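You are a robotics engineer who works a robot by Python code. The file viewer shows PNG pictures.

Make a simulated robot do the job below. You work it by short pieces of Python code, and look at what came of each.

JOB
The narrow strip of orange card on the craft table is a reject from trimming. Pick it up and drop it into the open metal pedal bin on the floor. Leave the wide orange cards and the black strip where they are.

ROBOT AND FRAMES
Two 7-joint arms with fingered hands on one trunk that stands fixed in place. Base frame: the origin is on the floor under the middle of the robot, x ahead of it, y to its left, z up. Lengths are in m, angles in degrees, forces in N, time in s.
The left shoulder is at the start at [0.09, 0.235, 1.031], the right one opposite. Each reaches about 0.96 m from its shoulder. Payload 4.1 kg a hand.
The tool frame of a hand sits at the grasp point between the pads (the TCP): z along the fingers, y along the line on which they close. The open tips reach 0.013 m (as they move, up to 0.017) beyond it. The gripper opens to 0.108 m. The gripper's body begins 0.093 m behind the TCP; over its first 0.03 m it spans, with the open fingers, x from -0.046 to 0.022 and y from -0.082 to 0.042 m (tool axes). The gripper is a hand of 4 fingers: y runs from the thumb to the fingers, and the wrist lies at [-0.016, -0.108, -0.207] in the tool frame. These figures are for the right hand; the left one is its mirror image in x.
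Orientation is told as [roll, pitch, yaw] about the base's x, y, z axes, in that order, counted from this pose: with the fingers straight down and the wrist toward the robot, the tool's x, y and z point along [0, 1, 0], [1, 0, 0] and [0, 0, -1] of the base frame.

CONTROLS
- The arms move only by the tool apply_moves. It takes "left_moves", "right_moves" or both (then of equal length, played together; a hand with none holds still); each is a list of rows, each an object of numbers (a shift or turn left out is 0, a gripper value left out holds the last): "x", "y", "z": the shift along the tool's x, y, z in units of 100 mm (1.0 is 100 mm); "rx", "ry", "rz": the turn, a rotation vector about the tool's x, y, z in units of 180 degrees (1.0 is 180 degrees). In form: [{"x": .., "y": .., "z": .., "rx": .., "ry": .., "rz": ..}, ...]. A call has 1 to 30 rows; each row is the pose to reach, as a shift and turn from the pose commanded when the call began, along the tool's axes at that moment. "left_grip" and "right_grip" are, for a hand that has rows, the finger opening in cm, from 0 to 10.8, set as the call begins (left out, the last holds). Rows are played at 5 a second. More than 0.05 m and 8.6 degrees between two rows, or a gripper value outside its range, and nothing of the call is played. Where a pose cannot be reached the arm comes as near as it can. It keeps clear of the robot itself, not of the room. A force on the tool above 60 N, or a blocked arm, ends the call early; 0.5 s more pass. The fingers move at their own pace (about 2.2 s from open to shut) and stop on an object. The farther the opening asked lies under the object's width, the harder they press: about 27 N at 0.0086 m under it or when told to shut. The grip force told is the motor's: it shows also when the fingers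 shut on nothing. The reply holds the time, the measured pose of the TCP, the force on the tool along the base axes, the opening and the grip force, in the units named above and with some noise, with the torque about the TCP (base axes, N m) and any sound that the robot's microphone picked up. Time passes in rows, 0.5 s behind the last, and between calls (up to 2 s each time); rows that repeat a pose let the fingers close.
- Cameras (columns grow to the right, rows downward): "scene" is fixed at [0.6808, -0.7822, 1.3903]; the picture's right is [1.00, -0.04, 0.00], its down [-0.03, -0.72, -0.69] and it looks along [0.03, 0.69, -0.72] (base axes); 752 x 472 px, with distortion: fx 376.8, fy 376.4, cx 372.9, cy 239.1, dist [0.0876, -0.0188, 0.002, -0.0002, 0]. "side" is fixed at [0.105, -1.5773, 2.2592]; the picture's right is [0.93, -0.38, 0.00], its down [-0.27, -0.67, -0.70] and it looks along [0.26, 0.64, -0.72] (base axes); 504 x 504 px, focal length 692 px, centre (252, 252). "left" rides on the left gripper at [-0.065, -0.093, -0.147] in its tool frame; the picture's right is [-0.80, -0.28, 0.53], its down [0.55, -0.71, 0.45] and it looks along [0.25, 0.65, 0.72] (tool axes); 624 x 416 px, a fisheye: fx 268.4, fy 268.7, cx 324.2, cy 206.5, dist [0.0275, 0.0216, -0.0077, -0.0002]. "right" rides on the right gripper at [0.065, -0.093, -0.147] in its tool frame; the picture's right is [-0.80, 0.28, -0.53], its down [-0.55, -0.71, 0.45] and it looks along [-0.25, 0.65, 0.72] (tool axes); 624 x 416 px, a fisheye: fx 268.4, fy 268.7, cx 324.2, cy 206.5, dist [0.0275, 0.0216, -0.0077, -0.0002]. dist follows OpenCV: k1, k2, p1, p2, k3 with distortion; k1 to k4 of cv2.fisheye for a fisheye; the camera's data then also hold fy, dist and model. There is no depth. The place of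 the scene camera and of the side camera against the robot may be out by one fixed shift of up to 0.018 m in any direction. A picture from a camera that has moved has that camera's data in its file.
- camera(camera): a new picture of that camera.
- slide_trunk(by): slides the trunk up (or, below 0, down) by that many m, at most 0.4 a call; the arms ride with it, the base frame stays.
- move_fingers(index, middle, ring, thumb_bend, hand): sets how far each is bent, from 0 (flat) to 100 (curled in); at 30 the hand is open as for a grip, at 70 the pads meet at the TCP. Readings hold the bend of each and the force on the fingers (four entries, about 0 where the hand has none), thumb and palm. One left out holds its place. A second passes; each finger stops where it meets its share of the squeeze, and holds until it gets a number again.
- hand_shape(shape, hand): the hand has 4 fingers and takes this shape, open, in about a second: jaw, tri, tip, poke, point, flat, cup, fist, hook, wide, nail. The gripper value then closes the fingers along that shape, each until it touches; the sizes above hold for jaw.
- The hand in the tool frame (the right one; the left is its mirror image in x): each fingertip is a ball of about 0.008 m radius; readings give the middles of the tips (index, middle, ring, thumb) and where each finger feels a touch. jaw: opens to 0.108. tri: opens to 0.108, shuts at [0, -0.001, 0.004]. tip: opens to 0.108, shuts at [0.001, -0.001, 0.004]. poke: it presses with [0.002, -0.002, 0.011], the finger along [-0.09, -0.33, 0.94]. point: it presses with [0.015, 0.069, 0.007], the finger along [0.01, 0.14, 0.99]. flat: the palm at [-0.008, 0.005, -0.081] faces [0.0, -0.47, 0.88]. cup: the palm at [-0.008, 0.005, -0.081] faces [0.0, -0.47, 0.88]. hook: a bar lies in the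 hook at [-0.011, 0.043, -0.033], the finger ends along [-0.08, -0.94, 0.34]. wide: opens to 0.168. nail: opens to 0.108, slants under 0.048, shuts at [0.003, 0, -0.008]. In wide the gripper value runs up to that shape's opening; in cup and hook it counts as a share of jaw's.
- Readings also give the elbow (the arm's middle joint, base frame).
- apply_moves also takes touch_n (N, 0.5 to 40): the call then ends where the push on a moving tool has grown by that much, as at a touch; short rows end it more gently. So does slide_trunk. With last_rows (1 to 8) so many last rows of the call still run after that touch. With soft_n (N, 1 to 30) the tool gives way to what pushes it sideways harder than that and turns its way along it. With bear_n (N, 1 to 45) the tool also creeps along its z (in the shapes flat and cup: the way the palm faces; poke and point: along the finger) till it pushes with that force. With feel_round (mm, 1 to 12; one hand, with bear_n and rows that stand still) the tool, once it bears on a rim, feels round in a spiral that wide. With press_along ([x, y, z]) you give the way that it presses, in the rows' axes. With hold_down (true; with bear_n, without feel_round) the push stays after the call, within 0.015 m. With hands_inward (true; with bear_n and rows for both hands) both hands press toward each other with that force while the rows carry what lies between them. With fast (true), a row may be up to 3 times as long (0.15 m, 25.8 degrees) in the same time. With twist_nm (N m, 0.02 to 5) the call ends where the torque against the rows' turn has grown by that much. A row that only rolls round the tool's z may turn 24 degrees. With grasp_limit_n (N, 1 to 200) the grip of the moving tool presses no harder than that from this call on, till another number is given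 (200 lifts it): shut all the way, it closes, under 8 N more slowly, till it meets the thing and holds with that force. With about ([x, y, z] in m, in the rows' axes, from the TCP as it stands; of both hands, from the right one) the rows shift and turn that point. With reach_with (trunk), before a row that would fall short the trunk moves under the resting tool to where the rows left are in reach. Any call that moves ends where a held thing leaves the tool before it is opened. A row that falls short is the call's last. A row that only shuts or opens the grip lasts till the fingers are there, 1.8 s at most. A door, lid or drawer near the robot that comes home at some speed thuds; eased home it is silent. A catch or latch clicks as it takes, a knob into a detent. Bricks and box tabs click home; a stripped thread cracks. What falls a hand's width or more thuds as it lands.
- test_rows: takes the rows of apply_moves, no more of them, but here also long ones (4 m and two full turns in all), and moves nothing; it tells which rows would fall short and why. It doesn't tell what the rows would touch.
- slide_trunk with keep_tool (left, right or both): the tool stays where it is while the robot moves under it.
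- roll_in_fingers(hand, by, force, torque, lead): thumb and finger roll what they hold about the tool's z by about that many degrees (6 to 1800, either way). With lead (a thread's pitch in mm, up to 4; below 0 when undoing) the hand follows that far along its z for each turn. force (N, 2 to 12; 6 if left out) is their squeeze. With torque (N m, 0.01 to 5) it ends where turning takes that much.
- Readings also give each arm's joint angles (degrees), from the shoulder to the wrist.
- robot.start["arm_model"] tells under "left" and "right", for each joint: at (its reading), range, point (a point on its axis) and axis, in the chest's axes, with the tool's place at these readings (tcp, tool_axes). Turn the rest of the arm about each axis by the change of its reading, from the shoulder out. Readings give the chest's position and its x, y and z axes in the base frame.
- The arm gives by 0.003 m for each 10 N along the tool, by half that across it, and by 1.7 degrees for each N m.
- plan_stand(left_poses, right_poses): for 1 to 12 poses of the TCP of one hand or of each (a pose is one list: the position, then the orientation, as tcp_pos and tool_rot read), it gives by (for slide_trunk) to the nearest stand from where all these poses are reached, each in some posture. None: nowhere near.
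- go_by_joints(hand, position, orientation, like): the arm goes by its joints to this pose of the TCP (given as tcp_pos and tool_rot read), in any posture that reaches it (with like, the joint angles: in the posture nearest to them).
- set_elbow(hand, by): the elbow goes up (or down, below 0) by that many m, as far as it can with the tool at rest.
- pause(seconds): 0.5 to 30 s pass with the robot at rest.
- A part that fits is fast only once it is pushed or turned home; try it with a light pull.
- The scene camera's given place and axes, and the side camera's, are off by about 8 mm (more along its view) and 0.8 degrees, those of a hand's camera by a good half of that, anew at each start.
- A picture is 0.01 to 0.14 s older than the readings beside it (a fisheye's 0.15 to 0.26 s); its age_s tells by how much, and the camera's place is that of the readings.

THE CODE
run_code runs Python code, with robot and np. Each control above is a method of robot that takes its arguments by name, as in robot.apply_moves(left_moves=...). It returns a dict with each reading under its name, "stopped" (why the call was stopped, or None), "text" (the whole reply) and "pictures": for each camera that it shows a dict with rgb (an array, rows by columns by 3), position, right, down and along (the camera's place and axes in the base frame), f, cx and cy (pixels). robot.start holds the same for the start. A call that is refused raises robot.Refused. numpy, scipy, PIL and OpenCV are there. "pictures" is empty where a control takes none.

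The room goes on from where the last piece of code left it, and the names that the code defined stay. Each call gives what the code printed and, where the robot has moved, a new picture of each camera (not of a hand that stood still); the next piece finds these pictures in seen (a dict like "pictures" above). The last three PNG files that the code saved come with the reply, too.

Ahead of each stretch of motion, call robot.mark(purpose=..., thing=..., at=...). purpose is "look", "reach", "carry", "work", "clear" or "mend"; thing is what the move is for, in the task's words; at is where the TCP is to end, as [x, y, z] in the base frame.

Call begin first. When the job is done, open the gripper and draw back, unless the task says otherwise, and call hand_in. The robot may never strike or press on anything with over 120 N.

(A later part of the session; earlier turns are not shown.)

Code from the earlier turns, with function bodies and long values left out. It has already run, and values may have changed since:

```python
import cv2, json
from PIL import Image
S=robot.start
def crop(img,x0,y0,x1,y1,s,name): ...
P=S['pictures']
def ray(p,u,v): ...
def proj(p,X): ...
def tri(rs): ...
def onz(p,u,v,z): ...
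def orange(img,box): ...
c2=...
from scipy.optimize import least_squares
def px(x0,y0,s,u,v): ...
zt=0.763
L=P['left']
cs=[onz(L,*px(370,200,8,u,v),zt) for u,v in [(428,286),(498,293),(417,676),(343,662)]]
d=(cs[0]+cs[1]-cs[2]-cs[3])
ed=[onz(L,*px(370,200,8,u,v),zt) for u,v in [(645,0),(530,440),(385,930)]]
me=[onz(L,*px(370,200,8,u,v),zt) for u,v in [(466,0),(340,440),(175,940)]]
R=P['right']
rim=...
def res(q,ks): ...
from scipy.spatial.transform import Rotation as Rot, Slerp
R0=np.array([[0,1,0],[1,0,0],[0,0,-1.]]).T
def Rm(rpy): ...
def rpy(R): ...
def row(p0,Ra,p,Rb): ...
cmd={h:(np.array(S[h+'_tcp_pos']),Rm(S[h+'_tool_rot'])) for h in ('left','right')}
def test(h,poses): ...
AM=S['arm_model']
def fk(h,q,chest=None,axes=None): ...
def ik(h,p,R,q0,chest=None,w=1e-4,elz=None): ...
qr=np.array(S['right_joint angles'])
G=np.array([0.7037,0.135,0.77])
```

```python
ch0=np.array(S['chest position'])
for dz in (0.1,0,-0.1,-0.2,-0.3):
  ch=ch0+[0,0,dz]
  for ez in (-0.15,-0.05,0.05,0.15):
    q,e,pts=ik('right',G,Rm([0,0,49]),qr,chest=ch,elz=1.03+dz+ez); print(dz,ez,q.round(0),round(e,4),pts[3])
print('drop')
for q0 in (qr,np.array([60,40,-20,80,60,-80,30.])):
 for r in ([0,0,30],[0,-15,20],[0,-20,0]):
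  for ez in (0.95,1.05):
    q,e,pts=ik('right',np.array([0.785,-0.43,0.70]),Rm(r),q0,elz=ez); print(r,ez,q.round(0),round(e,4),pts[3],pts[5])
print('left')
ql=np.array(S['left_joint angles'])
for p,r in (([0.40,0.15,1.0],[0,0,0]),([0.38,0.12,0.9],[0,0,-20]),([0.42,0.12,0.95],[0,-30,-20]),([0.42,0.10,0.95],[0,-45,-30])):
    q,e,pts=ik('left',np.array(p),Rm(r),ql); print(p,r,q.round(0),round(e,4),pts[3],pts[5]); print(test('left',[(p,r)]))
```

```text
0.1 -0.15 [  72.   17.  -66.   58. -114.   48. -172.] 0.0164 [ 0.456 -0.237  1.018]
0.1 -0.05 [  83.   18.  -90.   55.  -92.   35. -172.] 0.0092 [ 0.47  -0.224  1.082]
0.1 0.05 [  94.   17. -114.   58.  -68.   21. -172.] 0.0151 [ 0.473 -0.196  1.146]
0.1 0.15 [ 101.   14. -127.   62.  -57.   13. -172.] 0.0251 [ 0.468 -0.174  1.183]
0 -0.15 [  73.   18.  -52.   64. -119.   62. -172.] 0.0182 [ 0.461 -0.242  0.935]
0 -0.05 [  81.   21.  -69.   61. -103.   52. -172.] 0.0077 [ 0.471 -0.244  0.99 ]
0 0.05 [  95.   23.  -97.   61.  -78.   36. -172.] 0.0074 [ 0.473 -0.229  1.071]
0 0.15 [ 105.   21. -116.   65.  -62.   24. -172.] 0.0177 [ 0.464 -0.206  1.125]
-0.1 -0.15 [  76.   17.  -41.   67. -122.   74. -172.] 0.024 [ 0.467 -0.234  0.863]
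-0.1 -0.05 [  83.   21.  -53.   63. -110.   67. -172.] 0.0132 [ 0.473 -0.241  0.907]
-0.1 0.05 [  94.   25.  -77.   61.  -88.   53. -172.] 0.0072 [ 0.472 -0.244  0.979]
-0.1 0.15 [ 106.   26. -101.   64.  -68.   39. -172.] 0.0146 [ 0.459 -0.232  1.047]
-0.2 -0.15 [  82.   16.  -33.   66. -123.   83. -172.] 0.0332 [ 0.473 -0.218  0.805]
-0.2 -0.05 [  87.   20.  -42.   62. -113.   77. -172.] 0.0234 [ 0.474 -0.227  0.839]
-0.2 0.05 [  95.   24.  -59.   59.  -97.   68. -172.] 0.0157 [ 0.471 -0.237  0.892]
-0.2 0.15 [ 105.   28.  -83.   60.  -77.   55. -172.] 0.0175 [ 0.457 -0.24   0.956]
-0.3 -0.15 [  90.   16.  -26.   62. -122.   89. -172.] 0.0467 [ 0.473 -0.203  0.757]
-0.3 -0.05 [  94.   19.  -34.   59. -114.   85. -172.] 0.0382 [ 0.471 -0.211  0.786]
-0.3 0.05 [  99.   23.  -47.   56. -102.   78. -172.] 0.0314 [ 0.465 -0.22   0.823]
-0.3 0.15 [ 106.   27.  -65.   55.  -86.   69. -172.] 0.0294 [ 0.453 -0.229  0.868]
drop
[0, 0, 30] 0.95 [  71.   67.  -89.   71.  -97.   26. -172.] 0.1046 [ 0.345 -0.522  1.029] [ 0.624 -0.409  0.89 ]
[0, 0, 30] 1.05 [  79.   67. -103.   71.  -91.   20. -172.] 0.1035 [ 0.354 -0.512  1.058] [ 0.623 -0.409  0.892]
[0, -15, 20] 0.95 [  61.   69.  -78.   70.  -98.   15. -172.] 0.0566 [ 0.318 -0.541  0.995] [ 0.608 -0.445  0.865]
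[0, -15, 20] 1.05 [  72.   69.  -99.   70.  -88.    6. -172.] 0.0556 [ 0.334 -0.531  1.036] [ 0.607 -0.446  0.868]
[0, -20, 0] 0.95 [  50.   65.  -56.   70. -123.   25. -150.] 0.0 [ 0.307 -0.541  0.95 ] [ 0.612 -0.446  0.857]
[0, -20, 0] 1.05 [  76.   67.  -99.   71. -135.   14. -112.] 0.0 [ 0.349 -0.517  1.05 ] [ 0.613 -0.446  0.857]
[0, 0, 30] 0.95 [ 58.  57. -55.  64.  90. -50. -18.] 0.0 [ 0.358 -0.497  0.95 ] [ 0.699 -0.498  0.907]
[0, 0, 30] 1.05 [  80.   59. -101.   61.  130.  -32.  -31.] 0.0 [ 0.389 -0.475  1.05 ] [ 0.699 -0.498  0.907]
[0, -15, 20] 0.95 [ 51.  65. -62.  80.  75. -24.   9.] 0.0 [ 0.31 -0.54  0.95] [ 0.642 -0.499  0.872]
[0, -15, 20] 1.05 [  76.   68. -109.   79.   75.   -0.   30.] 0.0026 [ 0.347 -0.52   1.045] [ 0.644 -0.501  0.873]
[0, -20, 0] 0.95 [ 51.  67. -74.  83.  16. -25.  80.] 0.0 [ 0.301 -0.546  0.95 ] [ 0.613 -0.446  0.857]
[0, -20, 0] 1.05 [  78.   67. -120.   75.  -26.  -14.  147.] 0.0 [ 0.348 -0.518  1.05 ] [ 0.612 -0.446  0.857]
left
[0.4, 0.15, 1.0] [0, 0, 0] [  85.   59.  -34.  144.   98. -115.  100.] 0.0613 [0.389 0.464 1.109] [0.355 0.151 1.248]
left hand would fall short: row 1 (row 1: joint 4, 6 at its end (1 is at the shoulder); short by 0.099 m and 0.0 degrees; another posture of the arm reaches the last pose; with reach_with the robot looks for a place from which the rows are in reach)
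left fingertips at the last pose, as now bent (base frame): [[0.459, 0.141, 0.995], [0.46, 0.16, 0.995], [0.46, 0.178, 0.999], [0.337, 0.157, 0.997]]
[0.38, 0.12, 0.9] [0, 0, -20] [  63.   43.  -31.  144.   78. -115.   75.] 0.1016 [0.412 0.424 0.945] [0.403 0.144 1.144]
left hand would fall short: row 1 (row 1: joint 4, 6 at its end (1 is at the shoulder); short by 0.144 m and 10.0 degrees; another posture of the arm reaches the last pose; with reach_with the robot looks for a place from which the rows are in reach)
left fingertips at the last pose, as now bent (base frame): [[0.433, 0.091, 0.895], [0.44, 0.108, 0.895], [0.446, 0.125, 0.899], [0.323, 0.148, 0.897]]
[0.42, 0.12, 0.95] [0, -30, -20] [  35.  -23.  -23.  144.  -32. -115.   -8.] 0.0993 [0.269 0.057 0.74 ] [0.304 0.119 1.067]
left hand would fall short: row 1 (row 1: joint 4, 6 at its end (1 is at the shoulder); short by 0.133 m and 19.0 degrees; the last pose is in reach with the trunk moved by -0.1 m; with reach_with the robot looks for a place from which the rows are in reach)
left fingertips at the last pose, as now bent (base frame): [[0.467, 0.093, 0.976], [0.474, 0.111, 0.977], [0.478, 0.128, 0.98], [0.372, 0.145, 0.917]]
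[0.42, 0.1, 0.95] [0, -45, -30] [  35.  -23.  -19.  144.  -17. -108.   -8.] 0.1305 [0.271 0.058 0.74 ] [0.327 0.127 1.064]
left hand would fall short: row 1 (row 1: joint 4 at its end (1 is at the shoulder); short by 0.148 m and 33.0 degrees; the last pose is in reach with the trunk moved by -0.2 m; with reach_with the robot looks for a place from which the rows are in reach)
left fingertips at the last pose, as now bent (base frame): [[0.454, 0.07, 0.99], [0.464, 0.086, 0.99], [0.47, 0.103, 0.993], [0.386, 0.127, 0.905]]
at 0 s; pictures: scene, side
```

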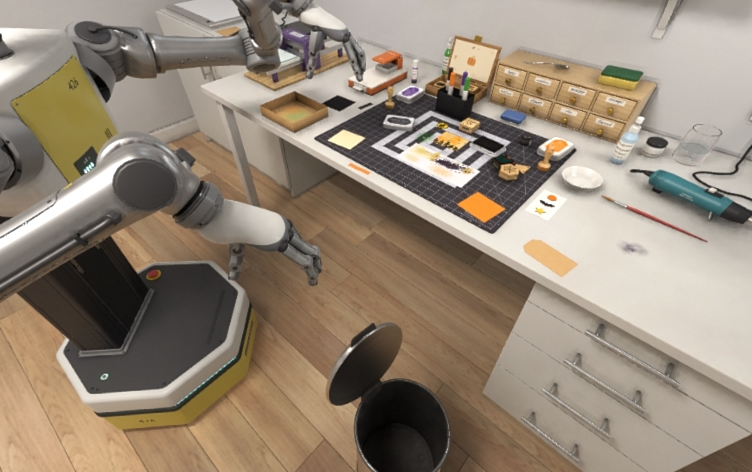

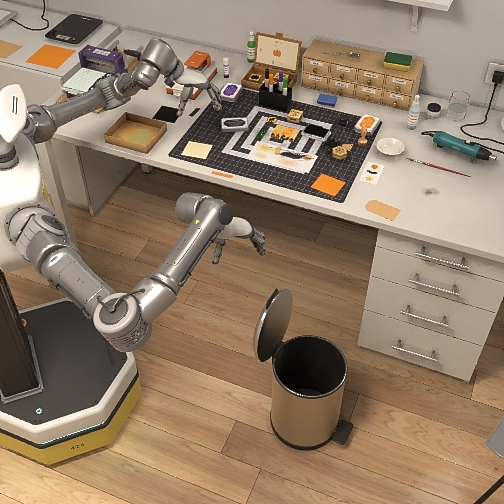

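```python
pre=np.array([0.690,0.119,0.86])
qpre,e,pts=ik('right',pre,Rm([0,0,49]),np.array([76,25,-67,82,59,-59,29.]),elz=0.98); print(qpre,e,pts[3])
for s in np.linspace(0,1,11):
    a,b,pts=fk('right',qr+(qpre-qr)*s); print(round(s,1),a,rpy(b).round(0),'cam',a+b@[0.065,-0.093,-0.147],'wr',pts[5],'el',pts[3])
for j1 in (100,110,120):
    q=ql.copy();q[0]=j1;q[5]=-100
    a,b,pts=fk('left',q);print(j1,a,rpy(b).round(0),pts[3],pts[5])
# lid outline
lid={'side':[px(230,270,5,*q) for q in [(280,95),(312,150),(295,260),(165,458),(140,410),(160,280),(205,170)]],
 'scene':[px(310,310,6,*q) for q in [(480,92),(550,170),(510,290),(440,385),(260,548),(160,572),(115,510),(160,365),(260,232),(360,145)]]}
def lres(q):
    c=q[:3];nn=np.array([np.cos(q[3])*np.cos(q[4]),np.sin(q[3])*np.cos(q[4]),np.sin(q[4])]);r=[]
    for k in lid:
        for u,v in lid[k]:
            o,d=ray(P[k],u,v);X=o+d*((c-o)@nn)/(d@nn);r.append(np.linalg.norm(X-c)-0.122)
    return r
s=least_squares(lres,[0.69,-0.33,0.48,-0.78,0]);print(s.x[:3],np.degrees(s.x[3:]),np.abs(s.fun).max())
```

```text
[ 78.472  22.927 -58.255  88.252  62.582 -70.048  29.233] 1.4872089115014803e-08 [ 0.469 -0.263  0.98 ]
0.0 [ 0.552 -0.368  0.926] [-0. -0.  0.] cam [ 0.458 -0.303  1.072] wr [ 0.443 -0.384  1.132] el [ 0.2   -0.601  1.067]
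0.1 [ 0.564 -0.237  0.967] [35.  4. -2.] cam [ 0.481 -0.264  1.131] wr [ 0.462 -0.365  1.135] el [ 0.236 -0.59   1.043]
0.2 [ 0.572 -0.145  1.052] [69. 17.  0.] cam [ 0.516 -0.26   1.187] wr [ 0.485 -0.345  1.139] el [ 0.273 -0.572  1.022]
0.3 [ 0.596 -0.104  1.147] [107.  33.  13.] cam [ 0.567 -0.275  1.213] wr [ 0.512 -0.322  1.142] el [ 0.309 -0.549  1.004]
0.4 [ 0.646 -0.1    1.217] [154.  41.  42.] cam [ 0.625 -0.284  1.199] wr [ 0.541 -0.296  1.142] el [ 0.344 -0.52   0.991]
0.5 [ 0.717 -0.107  1.236] [-158.   33.   73.] cam [ 0.672 -0.266  1.151] wr [ 0.571 -0.262  1.139] el [ 0.376 -0.486  0.981]
0.6 [ 0.786 -0.097  1.2  ] [-122.   13.   88.] cam [ 0.693 -0.216  1.092] wr [ 0.599 -0.22   1.131] el [ 0.404 -0.447  0.975]
0.7 [ 0.829 -0.06   1.122] [-91.  -7.  90.] cam [ 0.684 -0.144  1.043] wr [ 0.622 -0.168  1.12 ] el [ 0.429 -0.405  0.972]
0.8 [ 0.828 -0.     1.025] [-58. -20.  79.] cam [ 0.653 -0.063  1.016] wr [ 0.637 -0.109  1.105] el [ 0.448 -0.359  0.973]
0.9 [0.778 0.065 0.932] [-24. -17.  61.] cam [0.616 0.016 1.008] wr [ 0.641 -0.043  1.088] el [ 0.461 -0.312  0.975]
1.0 [0.69  0.119 0.86 ] [ 0. -0. 49.] cam [0.58  0.091 1.007] wr [0.631 0.027 1.067] el [ 0.469 -0.263  0.98 ]
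100 [0.559 0.039 1.325] [ -2. -38. -20.] [0.427 0.361 1.174] [0.367 0.132 1.422]
110 [0.494 0.015 1.401] [  3. -47. -26.] [0.406 0.343 1.232] [0.294 0.118 1.466]
120 [ 0.416 -0.005  1.466] [ 11. -55. -35.] [0.374 0.326 1.286] [0.214 0.109 1.497]
[ 0.688 -0.343  0.496] [-49.244   5.586] 0.01574778382040773
at 0 s; pictures: none, as the robot has not moved
```

```python
def path(h,way,step=0.04,astep=7.0,ease=True):
    # way: list of (pos,R); smooth path from the commanded pose
    p0,Ra=cmd[h]; Ps=[p0]+[np.array(w[0],float) for w in way]; Rs=[Ra]+[w[1] for w in way]
    Ls=[max(np.linalg.norm(Ps[i+1]-Ps[i])/step,np.degrees(Rot.from_matrix(Rs[i].T@Rs[i+1]).magnitude())/astep,1e-3) for i in range(len(way))]
    T=np.concatenate([[0],np.cumsum(Ls)]); 
    from scipy.interpolate import PchipInterpolator
    f=PchipInterpolator(T,np.array(Ps)); sl=Slerp(T,Rot.from_matrix(Rs))
    n=int(np.ceil(T[-1]))+(2 if ease else 0)
    w=np.ones(n)
    if ease: w[0]=0.55; w[-1]=0.35; w[-2]=0.7
    ts=np.clip(np.cumsum(w)/w.sum()*T[-1],0,T[-1])
    return [row(p0,Ra,f(t),sl(t).as_matrix()) for t in ts]
def show(r,h='right'):
    print('stopped:',r['stopped'],'t',r['time'])
    for k in r:
        if k.startswith(h) or k.startswith('chest pos') or 'sound' in k: print(' ',k,r[k])
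def move(h,way,step=0.04,astep=7.0,ease=True,**kw):
    rows=path(h,way,step,astep,ease)
    r=robot.apply_moves(**{h+'_moves':rows},**kw)
    if r['stopped'] or 'bear_n' in kw: cmd[h]=(np.array(r[h+'_tcp_pos']),Rm(r[h+'_tool_rot']))
    else: cmd[h]=(np.array(way[-1][0],float),way[-1][1])
    return r
Lp=[0.53,0.12,1.37];Lr=Rm([0,-45,-20])
rows=path('left',[(Lp,Lr)])
t=robot.test_rows(left_moves=rows)['text'];print(len(rows),t)
if 'fall short' not in t:
    robot.mark(purpose='clear',thing='room over the narrow strip of orange card',at=Lp)
    r=move('left',[(Lp,Lr)]);print(r['text'])
```

```text
12 every row is in reach
left fingertips at the last pose, as now bent (base frame): [[0.568, 0.097, 1.41], [0.575, 0.115, 1.411], [0.578, 0.133, 1.413], [0.491, 0.142, 1.325]]
time: 3.5
left_tcp_pos: [0.5263, 0.1189, 1.37]
left_tool_rot: [-0.2, -44.9, -19.8]
left_force: [-0.1, 0.0, -0.1]
left_ft_torque: [-0.04, 0.02, 0.0]
left_gripper_width: 0.1077
left_grasp_force: 0.1
left_shape: jaw
left_bend: [30.0, 30.0, 30.0, 30.0]
left_finger forces: [0.1, 0.1, 0.0, 0.1, 0.0, 0.0]
left_fingertips: [[-0.0089, 0.061, 0.0039], [0.0095, 0.0615, 0.0041], [0.0286, 0.062, 0.001], [0.0069, -0.0617, 0.0029]]
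left_joint angles: [100.6, 60.0, -25.4, 122.0, 62.6, -93.1, 59.6]
left_elbow: [0.3689, 0.4452, 1.1941]
right_tcp_pos: [0.5572, -0.3689, 0.9235]
right_tool_rot: [0.2, 0.1, 0.0]
right_force: [-0.1, 0.8, 0.5]
right_ft_torque: [-0.02, 0.04, 0.0]
right_gripper_width: 0.1076
right_grasp_force: 0.1
right_shape: jaw
right_bend: [30.0, 30.0, 30.0, 30.0]
right_finger forces: [0.0, 0.1, 0.0, 0.0, 0.0, 0.0]
right_fingertips: [[0.0093, 0.0613, 0.0046], [-0.0097, 0.0621, 0.0036], [-0.0273, 0.063, 0.0002], [-0.0073, -0.0608, 0.0027]]
right_joint angles: [48.0, 89.4, -27.9, 111.1, -100.6, 74.3, -143.3]
right_elbow: [0.2002, -0.6006, 1.0681]
left joints allow a turn about the tool's z of: [210.0, -120.0]
trunk travel left (down, up): [-0.525, 0.415]
chest position: [0.0032, -0.0015, 1.0184]
chest axes: [[1.0, 0.0, -0.0033], [0.0, 1.0, 0.0009], [0.0033, -0.0009, 1.0]]
at 4 s; pictures: scene, left, side
```

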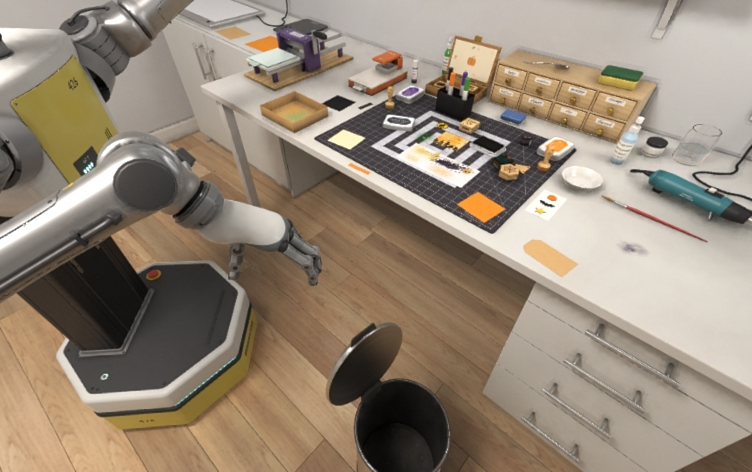

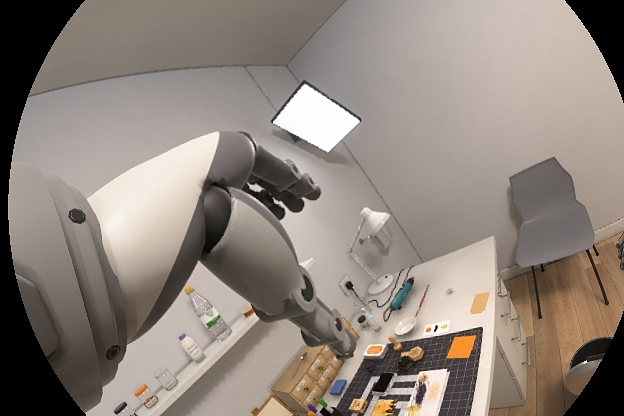

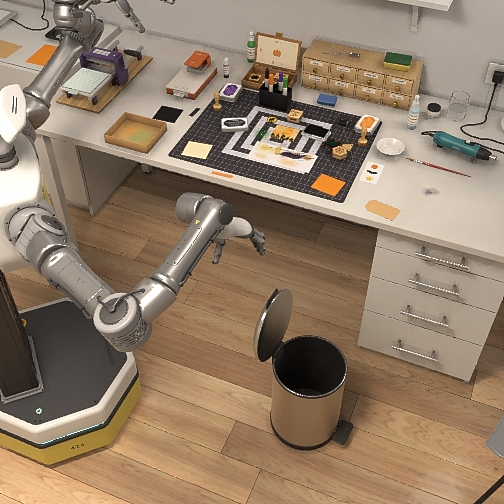

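```python
pre=[0.694,0.124,0.86]
robot.mark(purpose='reach',thing='narrow strip of orange card',at=pre)
r=robot.hand_shape(shape='nail',hand='right')
try:
    r=robot.go_by_joints(hand='right',position=pre,orientation=[0,0,49],like=[78,23,-58,88,63,-70,29])
    cmd['right']=(np.array(pre),Rm([0,0,49]))
except robot.Refused as e: print('refused',e)
show(r)
```

```text
stopped: None t 9.6
  right_tcp_pos [0.6935, 0.1237, 0.8604]
  right_tool_rot [0.2, -0.1, 48.8]
  right_force [0.4, -0.3, 0.5]
  right_ft_torque [-0.03, -0.03, 0.03]
  right_gripper_width 0.1038
  right_grasp_force 0.1
  right_shape nail
  right_bend [31.0, 93.0, 95.0, 31.0]
  right_finger forces [0.0, 0.0, 0.0, 0.1, 0.0, 0.0]
  right_fingertips [[0.0007, 0.0601, 0.004], [-0.0089, -0.0048, -0.051], [-0.027, -0.0065, -0.0597], [-0.0073, -0.0608, 0.0027]]
  right_joint angles [79.3, 23.1, -59.0, 88.4, 62.9, -69.4, 30.1]
  right_elbow [0.4698, -0.261, 0.9848]
  chest position [0.0049, 0.0012, 1.0175]
at 10 s; pictures: scene, right, left, side
```

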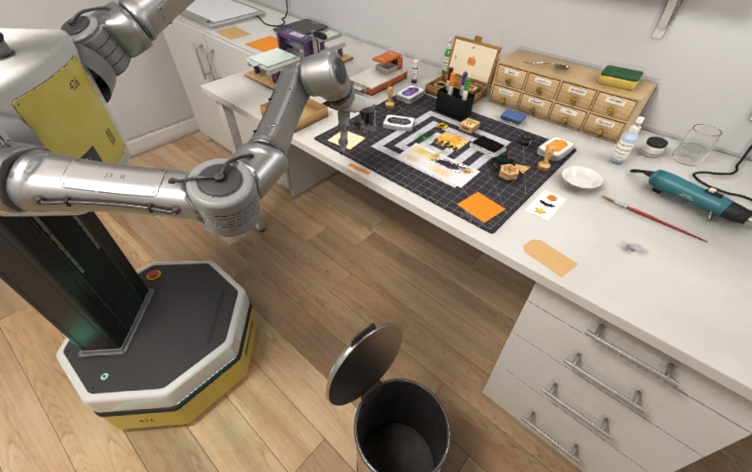

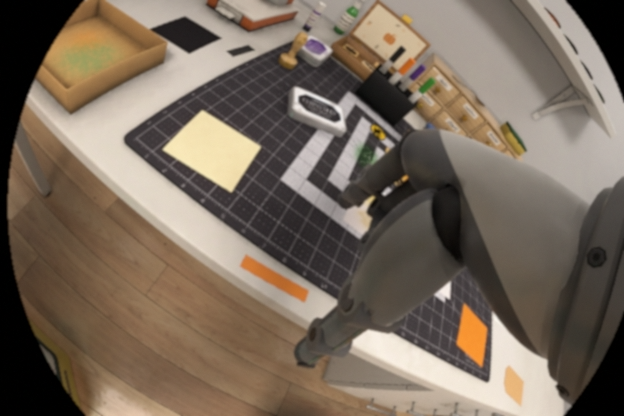

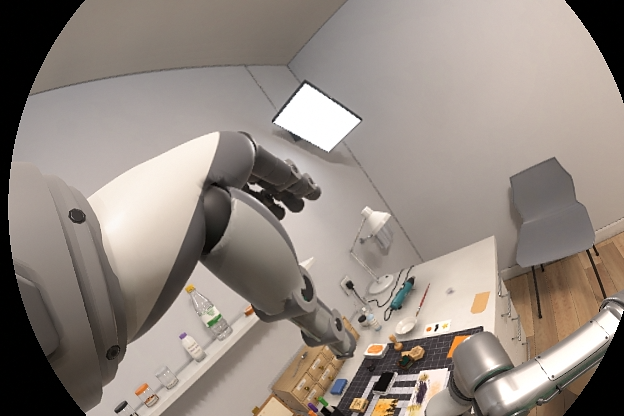

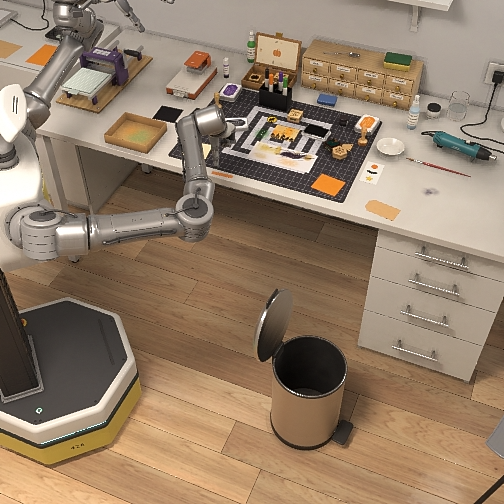

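```python
def avgpic(cam,n=8):
    ps=[robot.camera(camera=cam)['pictures'][cam] for _ in range(n)]
    p=dict(ps[-1]); p['rgb']=np.mean([q['rgb'].astype(float) for q in ps],0).round().astype(np.uint8)
    for k in ('position','right','down','along'): p[k]=np.mean([q[k] for q in ps],0)
    return p
A1=avgpic('right',4); r1=r
def fitstrip(p,z,box):
    x0,y0,x1,y1=box
    a=p['rgb'][y0:y1,x0:x1].astype(np.float32); s=8
    w=cv2.resize(a[...,0]-a[...,2],None,fx=s,fy=s,interpolation=cv2.INTER_CUBIC)
    th=(np.percentile(w,99.5)+18)/2
    m=(w>th).astype(np.uint8); n,lab,st,_=cv2.connectedComponentsWithStats(m)
    iy,ix=np.unravel_index(np.argmax(w),w.shape); m=(lab==lab[iy,ix]).astype(np.uint8)
    c=max(cv2.findContours(m,cv2.RETR_EXTERNAL,cv2.CHAIN_APPROX_NONE)[0],key=len)[:,0]
    X=np.array([onz(p,*px(x0,y0,s,u,v),z) for u,v in c[::3]])
    (cx,cy),(a_,b_),an=cv2.minAreaRect((X[:,:2]*1000).astype(np.float32))
    if a_<b_: a_,b_,an=b_,a_,an-90
    return np.array([cx,cy])/1000,a_,b_,an
for z in (0.758,0.763,0.768):
    print(z,fitstrip(A1,z,(236,250,314,306)),fitstrip(P['left'],z,(410,232,434,288)))
crop(A1['rgb'],220,230,340,330,8,'a.png')
crop(A1['rgb'],280,160,400,380,5,'b.png')
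```

```text
0.758 (array([0.705, 0.133]), 78.28791809082031, 14.206802368164062, -40.84406280517578) (array([0.706, 0.136]), 75.79200744628906, 14.350279808044434, -41.037227630615234)
0.763 (array([0.702, 0.133]), 76.7394790649414, 13.925848960876465, -40.844078063964844) (array([0.704, 0.135]), 74.82498168945312, 14.167198181152344, -41.037200927734375)
0.768 (array([0.7  , 0.132]), 75.19107055664062, 13.6448392868042, -40.844078063964844) (array([0.702, 0.135]), 73.85803985595703, 13.984127044677734, -41.037105560302734)
at 10 s; pictures: a.png, b.png
```

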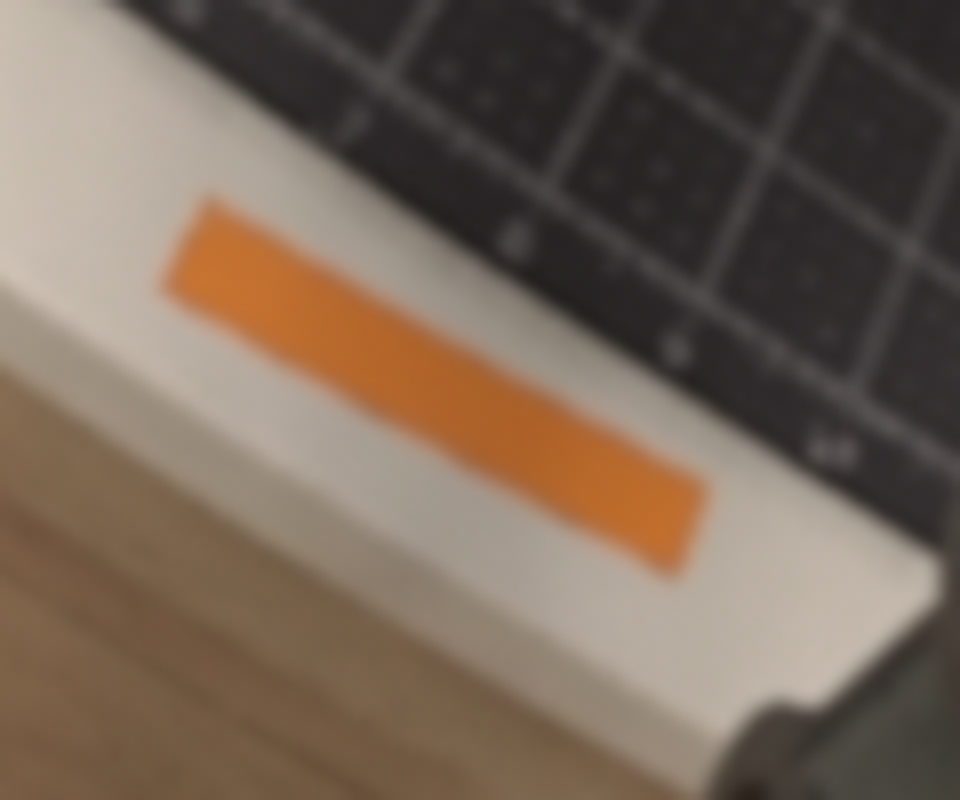

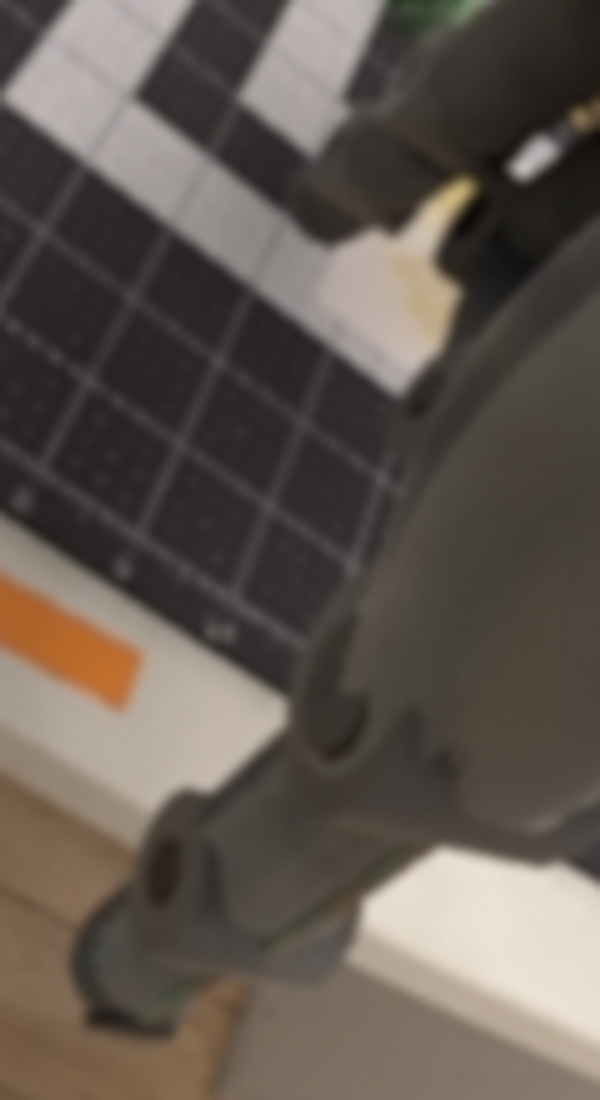

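```python
np.set_printoptions(precision=4)
tg=[0.7015,0.1355,0.790]
robot.mark(purpose='reach',thing='narrow strip of orange card',at=tg)
r=move('right',[(tg,Rm([0,0,49]))],step=0.011,right_grip=2.4);show(r)
A2=avgpic('right',4); r2=robot.camera(camera='right'); show(r2)
crop(A2['rgb'],250,200,390,340,7,'a.png')
```

```text
stopped: None t 11.9
  right_tcp_pos [0.702, 0.1346, 0.7892]
  right_tool_rot [0.3, -0.1, 48.8]
  right_force [0.4, 0.3, -0.2]
  right_ft_torque [0.02, -0.01, -0.01]
  right_gripper_width 0.0233
  right_grasp_force 0.0
  right_shape nail
  right_bend [71.0, 93.0, 95.0, 30.0]
  right_finger forces [0.1, 0.0, 0.0, 0.0, 0.1, 0.0]
  right_fingertips [[0.0029, 0.0179, -0.0078], [-0.0089, -0.0048, -0.051], [-0.0283, -0.0071, -0.0606], [0.0, -0.02, -0.0092]]
  right_joint angles [74.5, 19.7, -62.2, 84.3, 57.8, -64.3, 28.9]
  right_elbow [0.4629, -0.2498, 0.947]
  right joints allow a turn about the tool's z of [120.0, -60.0]
  chest position [0.005, 0.0013, 1.0175]
Traceback (most recent call last):
  File "code11", line 6, in <module>
    A2=avgpic('right',4); r2=robot.camera(camera='right'); show(r2)
                                                           ~~~~^^^^
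  File "code8", line 15, in show
    print('stopped:',r['stopped'],'t',r['time'])
                                      ~^^^^^^^^
KeyError: 'time'
at 12 s; pictures: scene, right, side
```

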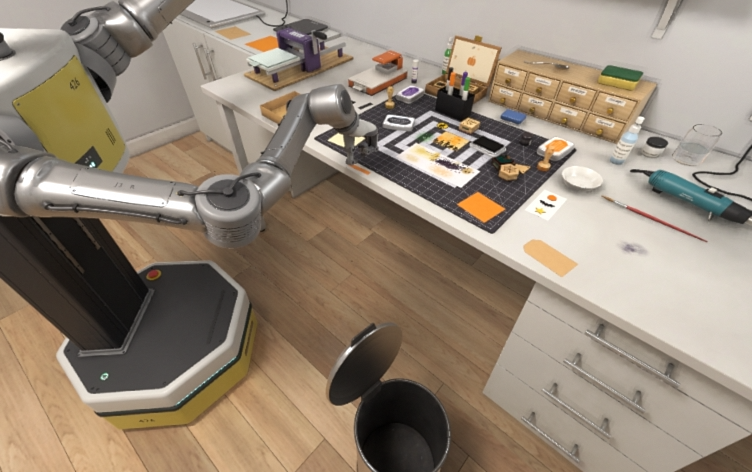

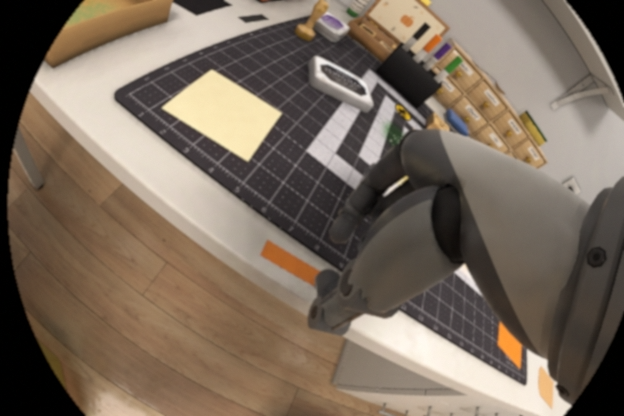

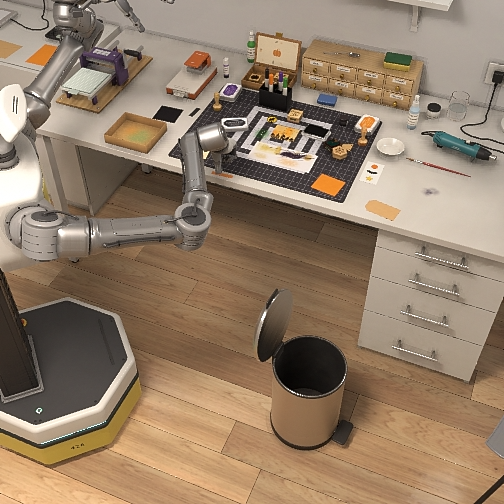

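```python
r2=r
def tips(r):
    R=Rm(r['right_tool_rot']);return np.array(r['right_tcp_pos'])+np.array(r['right_fingertips'])@R.T
def overlay(p,pts,box,s,name,gain=1.0):
    x0,y0,x1,y1=box
    im=np.clip(255*(p['rgb'][y0:y1,x0:x1]/255.)**(1/gain),0,255).astype(np.uint8)
    im=cv2.resize(im,None,fx=s,fy=s,interpolation=cv2.INTER_CUBIC)
    if len(pts):
      for u,v in proj(p,np.array(pts,float)):
        cv2.circle(im,(int((u-x0+.5)*s),int((v-y0+.5)*s)),3,(0,255,0),-1)
    Image.fromarray(im).save(name)
T=tips(r2);print(T)
def strip_c(c,an,z,L=0.075,W=0.014):
    u=np.array([np.cos(np.radians(an)),np.sin(np.radians(an)),0]);v=np.array([-u[1],u[0],0]);c=np.array([c[0],c[1],z])
    return [c+a*u*L/2+b*v*W/2 for a,b in((-1,-1),(-1,1),(1,1),(1,-1))]+[c]
overlay(A2,[T[0],T[3]]+strip_c([0.7024,0.1328],-40.9,0.763),(250,200,390,340),7,'a.png',1.6)
overlay(A1,list(tips(r1)[[0,3]])+strip_c([0.7024,0.1328],-40.9,0.763),(230,170,390,380),5,'b.png',1.6)
```

```text
[[0.7116 0.1499 0.797 ]
 [0.7057 0.1249 0.8401]
 [0.7188 0.1103 0.8496]
 [0.6889 0.1195 0.7984]]
at 12 s; pictures: a.png, b.png
```

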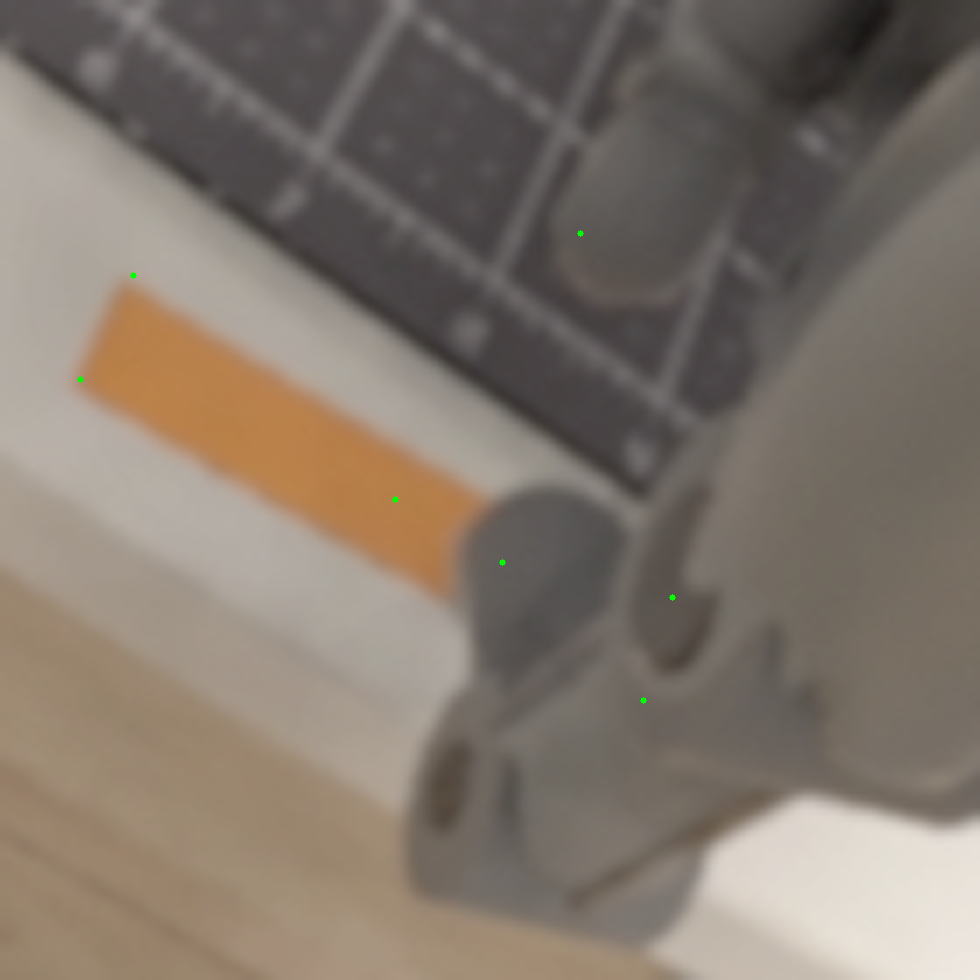

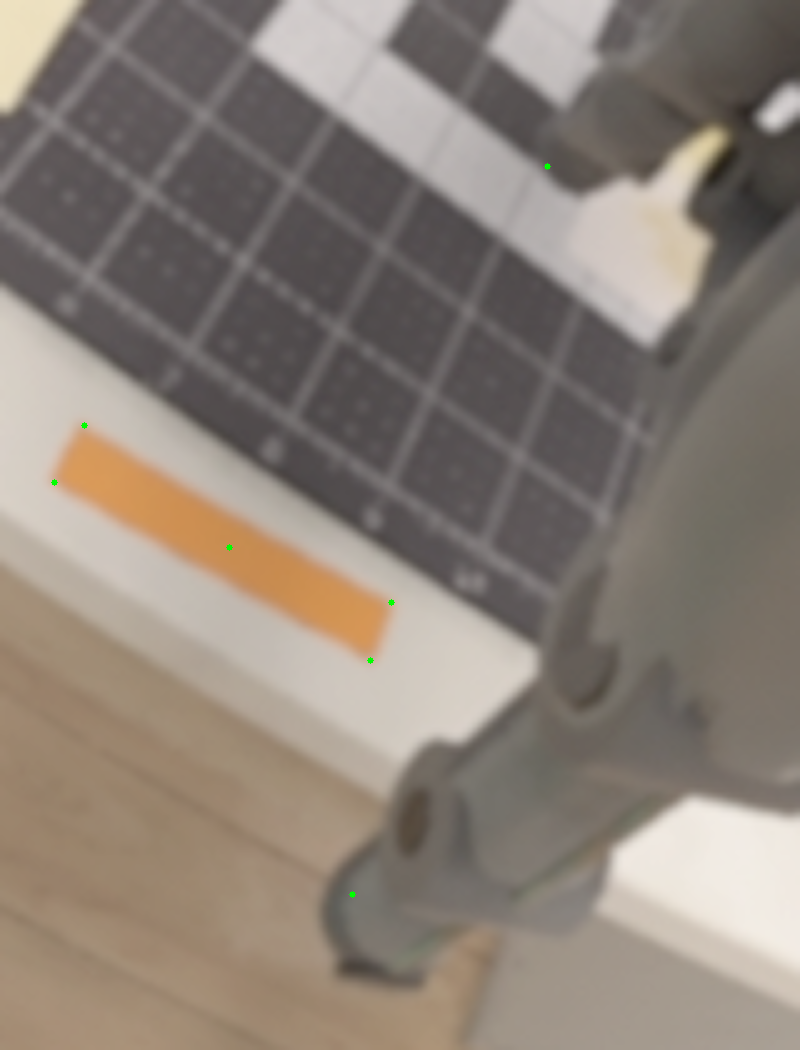

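```python
def corners(p,box,kind,name=None):
    x0,y0,x1,y1=box; s=8
    a=p['rgb'][y0:y1,x0:x1].astype(np.float32)
    w=(a[...,0]-a[...,2]) if kind=='o' else a[...,0]
    w=cv2.resize(w,None,fx=s,fy=s,interpolation=cv2.INTER_CUBIC)
    return w
overlay(A1,[],(110,90,280,210),6,'a.png',1.2)
overlay(A2,[],(100,50,300,180),5,'b.png',1.2)
overlay(P['left'],[],(290,280,400,400),8,'c.png',1.2)
```

```text
at 12 s; pictures: a.png, b.png, c.png
```

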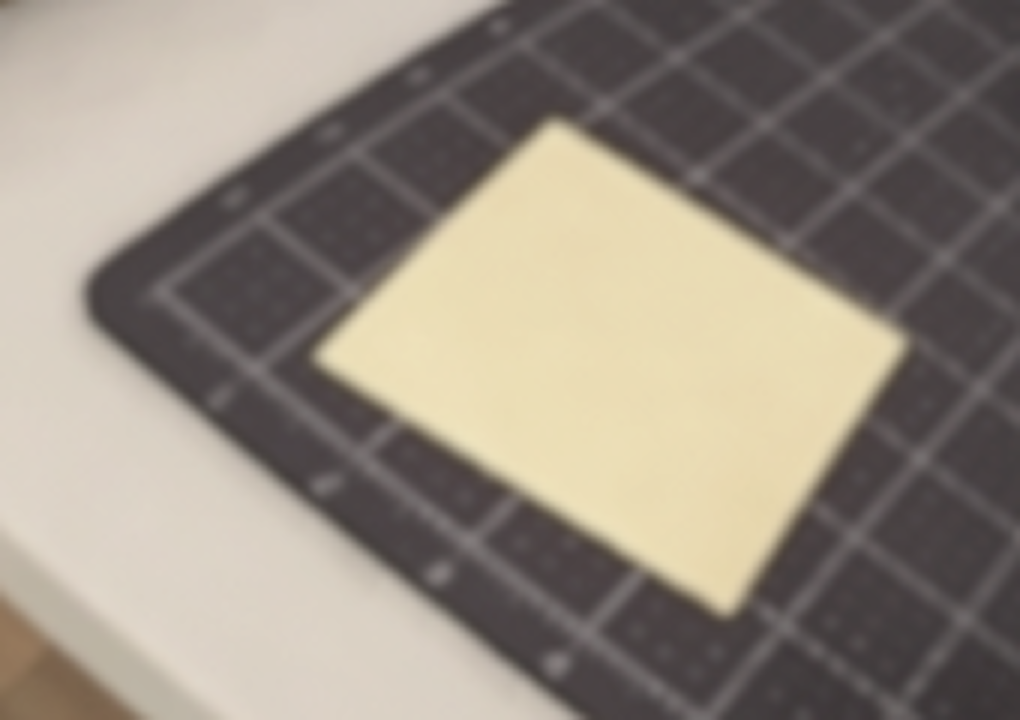

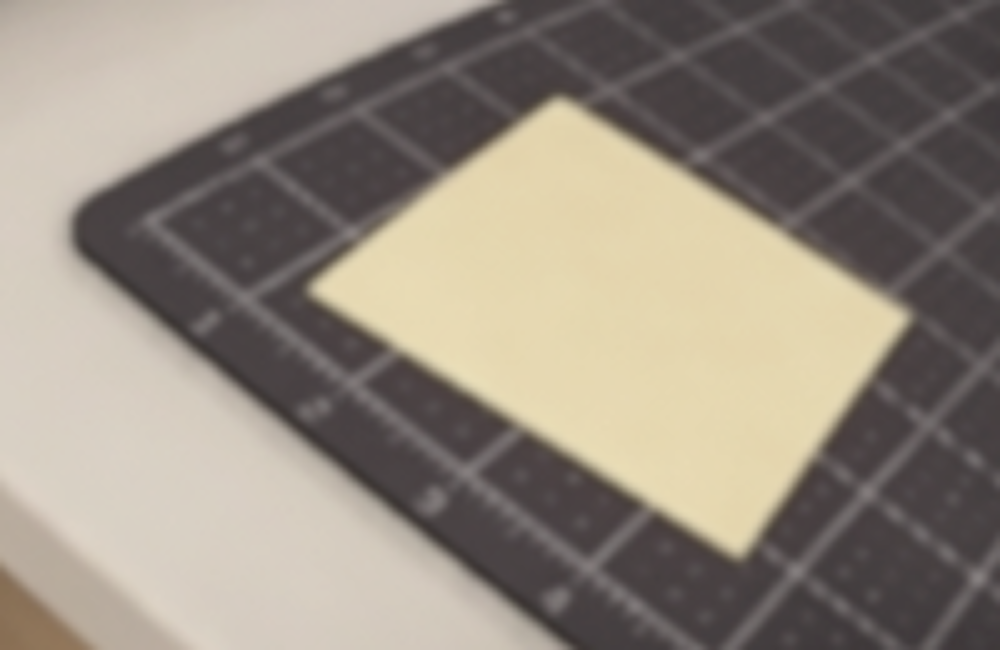

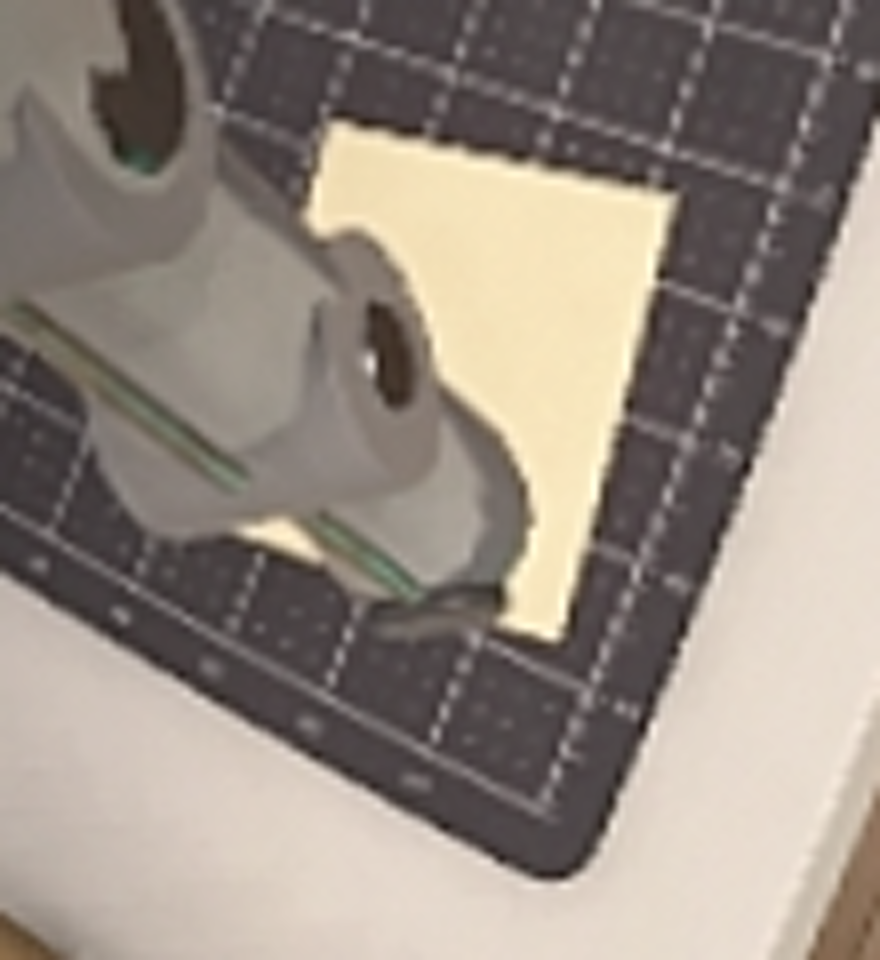

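```python
def adj(p,e):
    q=dict(p);M=np.array([p['right'],p['down'],p['along']]).T
    q['position']=p['position']+M@e[:3]; M2=M@Rot.from_rotvec(e[3:]).as_matrix()
    q['right'],q['down'],q['along']=M2.T; return q
L=P['left'];R_=P['right']
obs={ # name:[(pic,cam,uv)], height over table
 'y1':[(A1,0,px(110,90,6,309,356)),(A2,0,px(100,50,5,303,291)),(L,1,px(290,280,8,563,644))],
 'y2':[(A1,0,px(110,90,6,731,623)),(A2,0,px(100,50,5,743,565)),(L,1,px(290,280,8,679,196))],
 'y3':[(A1,0,px(110,90,6,914,341)),(A2,0,px(100,50,5,916,317)),(L,1,px(290,280,8,328,120))],
 'g0':[(A1,0,px(110,90,6,162,292)),(A2,0,px(100,50,5,150,220)),(L,1,px(290,280,8,545,806))],
 'oc':[(R_,0,c2['right']),(L,1,c2['left']),(A1,0,orange(np.clip(A1['rgb']*1.15,0,255),(452,300,494,372)))],
 'mc':[(R_,0,px(30,0,3,700,168)),(L,1,(452,74))]}
sobs=[(A1,0,0,px(220,230,8,157,292)),(A1,0,1,px(220,230,8,211,193)),(A1,0,2,px(220,230,8,714,487)),(A1,0,3,px(220,230,8,678,583)),
 (A2,0,0,px(250,200,7,70,383)),(A2,0,1,px(250,200,7,126,281)),
 (L,1,2,px(370,200,8,428,286)),(L,1,3,px(370,200,8,498,293)),(L,1,0,px(370,200,8,417,676)),(L,1,1,px(370,200,8,343,662))]
T1=tips(r1);T2=tips(r2)
TL=np.array(S['left_tcp_pos'])+np.array(S['left_fingertips'])@Rm(S['left_tool_rot']).T
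tobs=[(A2,0,T2[0],px(250,200,7,622,237)),(A2,0,T2[3],px(250,200,7,545,565)),(A1,0,T1[3],px(230,170,5,382,908)),(L,1,TL[3],px(290,280,8,445,512))]
names=list(obs)
def ba(x,wt):
    E=[x[:6],x[6:12]];z=x[12];sc=strip_c(x[13:15],x[15],z,x[16],x[17]);r=[]
    for e in E: r+=list(e[:3]/0.003)+list(e[3:]/0.006)
    for i,n in enumerate(names):
        X=[x[18+2*i],x[19+2*i],z+0.003]
        for p,c,uv in obs[n]: r+=list((proj(adj(p,E[c]),np.array(X))[0]-uv)/0.8)
    for p,c,i,uv in sobs: r+=list((proj(adj(p,E[c]),sc[i])[0]-uv)/0.6)
    for p,c,X,uv in tobs: r+=list((proj(adj(p,E[c]),X)[0]-uv)*wt)
    return np.array(r)
x0=np.r_[np.zeros(12),0.763,0.703,0.134,-41,0.075,0.014,np.concatenate([onz(obs[n][0][0],*obs[n][0][2],0.766)[:2] for n in names])]
for wt in (0,0.5,1):
    s=least_squares(ba,x0,args=(wt,),x_scale='jac');print(wt,s.x[:6],s.x[6:12],s.x[12:18],round(s.cost,1)); print('   tips',[ (proj(adj(p,s.x[6*c:6*c+6]),X)[0]-uv).round(1) for p,c,X,uv in tobs])
ER=s.x[:6];fit=s.x
print('tip middle',(T2[0]+T2[3])/2)
n=np.array([np.cos(np.radians(49)),np.sin(np.radians(49)),0]);u=np.array([-n[1],n[0],0])
A2c=adj(A2,ER)
print('n: strip',n[:2]@fit[13:15],'tips',n@T2[0],n@T2[3],'mat',n@onz(A2c,*px(250,200,7,440,372),fit[12]),'edge',n@onz(A2c,*px(250,200,7,290,660),fit[12]))
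```

```text
0 [-0.0018 -0.0019  0.0057 -0.0045 -0.0016  0.0063] [-0.0009 -0.0009 -0.0046 -0.0037  0.0006  0.0044] [  0.7601   0.7026   0.1355 -41.1414   0.076    0.0144] 12.1
   tips [array([-2.6,  1.6]), array([-2.4,  3.8]), array([-2.4,  3.5]), array([1.6, 1.6])]
0.5 [-0.0031 -0.0007  0.0045 -0.0057 -0.0019  0.007 ] [-0.0001 -0.0003 -0.0049 -0.0048  0.0037  0.0045] [  0.7602   0.7003   0.1342 -41.1977   0.0758   0.0143] 13.0
   tips [array([-0.6, -0.6]), array([-0.2,  1.2]), array([0.1, 0.6]), array([-0.5,  0.2])]
1 [-0.0032 -0.0007  0.0041 -0.0056 -0.0022  0.0069] [-0.0004 -0.0004 -0.0051 -0.0054  0.0048  0.0041] [  0.7606   0.6998   0.1341 -41.1801   0.0758   0.0143] 13.8
   tips [array([-0.5, -0.7]), array([-0. ,  0.9]), array([0.2, 0.1]), array([-0.3,  0. ])]
tip middle [0.7002 0.1347 0.7977]
n: strip 0.5603128007696816 tips 0.5800335519305153 0.542121275306971 mat 0.5778226307588944 edge 0.5382807301414204
at 12 s; pictures: none, as the robot has not moved
```

```python
Rt=Rm(r2['right_tool_rot']);pt=np.array(r2['right_tcp_pos'])
def totool(p,uv,x,Rt=Rt,pt=pt):
    o,d=ray(p,*uv);o=Rt.T@(o-pt);d=Rt.T@d;return o+d*(x-o[0])/d[0]
A2b=avgpic('right',16)
im=A2b['rgb'][205:255,320:370].astype(float)
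im=np.clip((im-25)/(100-25),0,1)*255
Image.fromarray(im.astype(np.uint8)).resize((1000,1000),Image.BICUBIC).save('a.png')
im=A2b['rgb'][260:340,300:380].astype(float)
im=np.clip((im-25)/(130-25),0,1)*255
Image.fromarray(im.astype(np.uint8)).resize((960,960),Image.BICUBIC).save('b.png')
crop(P['right']['rgb'],320,175,370,225,16,'c.png')
for x in (0.0,0.003,0.006): print(totool(A2c,px(250,200,7,600,298),x))
```

```text
[ 0.      0.0139 -0.0023]
[ 0.003   0.0091 -0.0087]
[ 0.006   0.0044 -0.0151]
at 12 s; pictures: a.png, b.png, c.png
```

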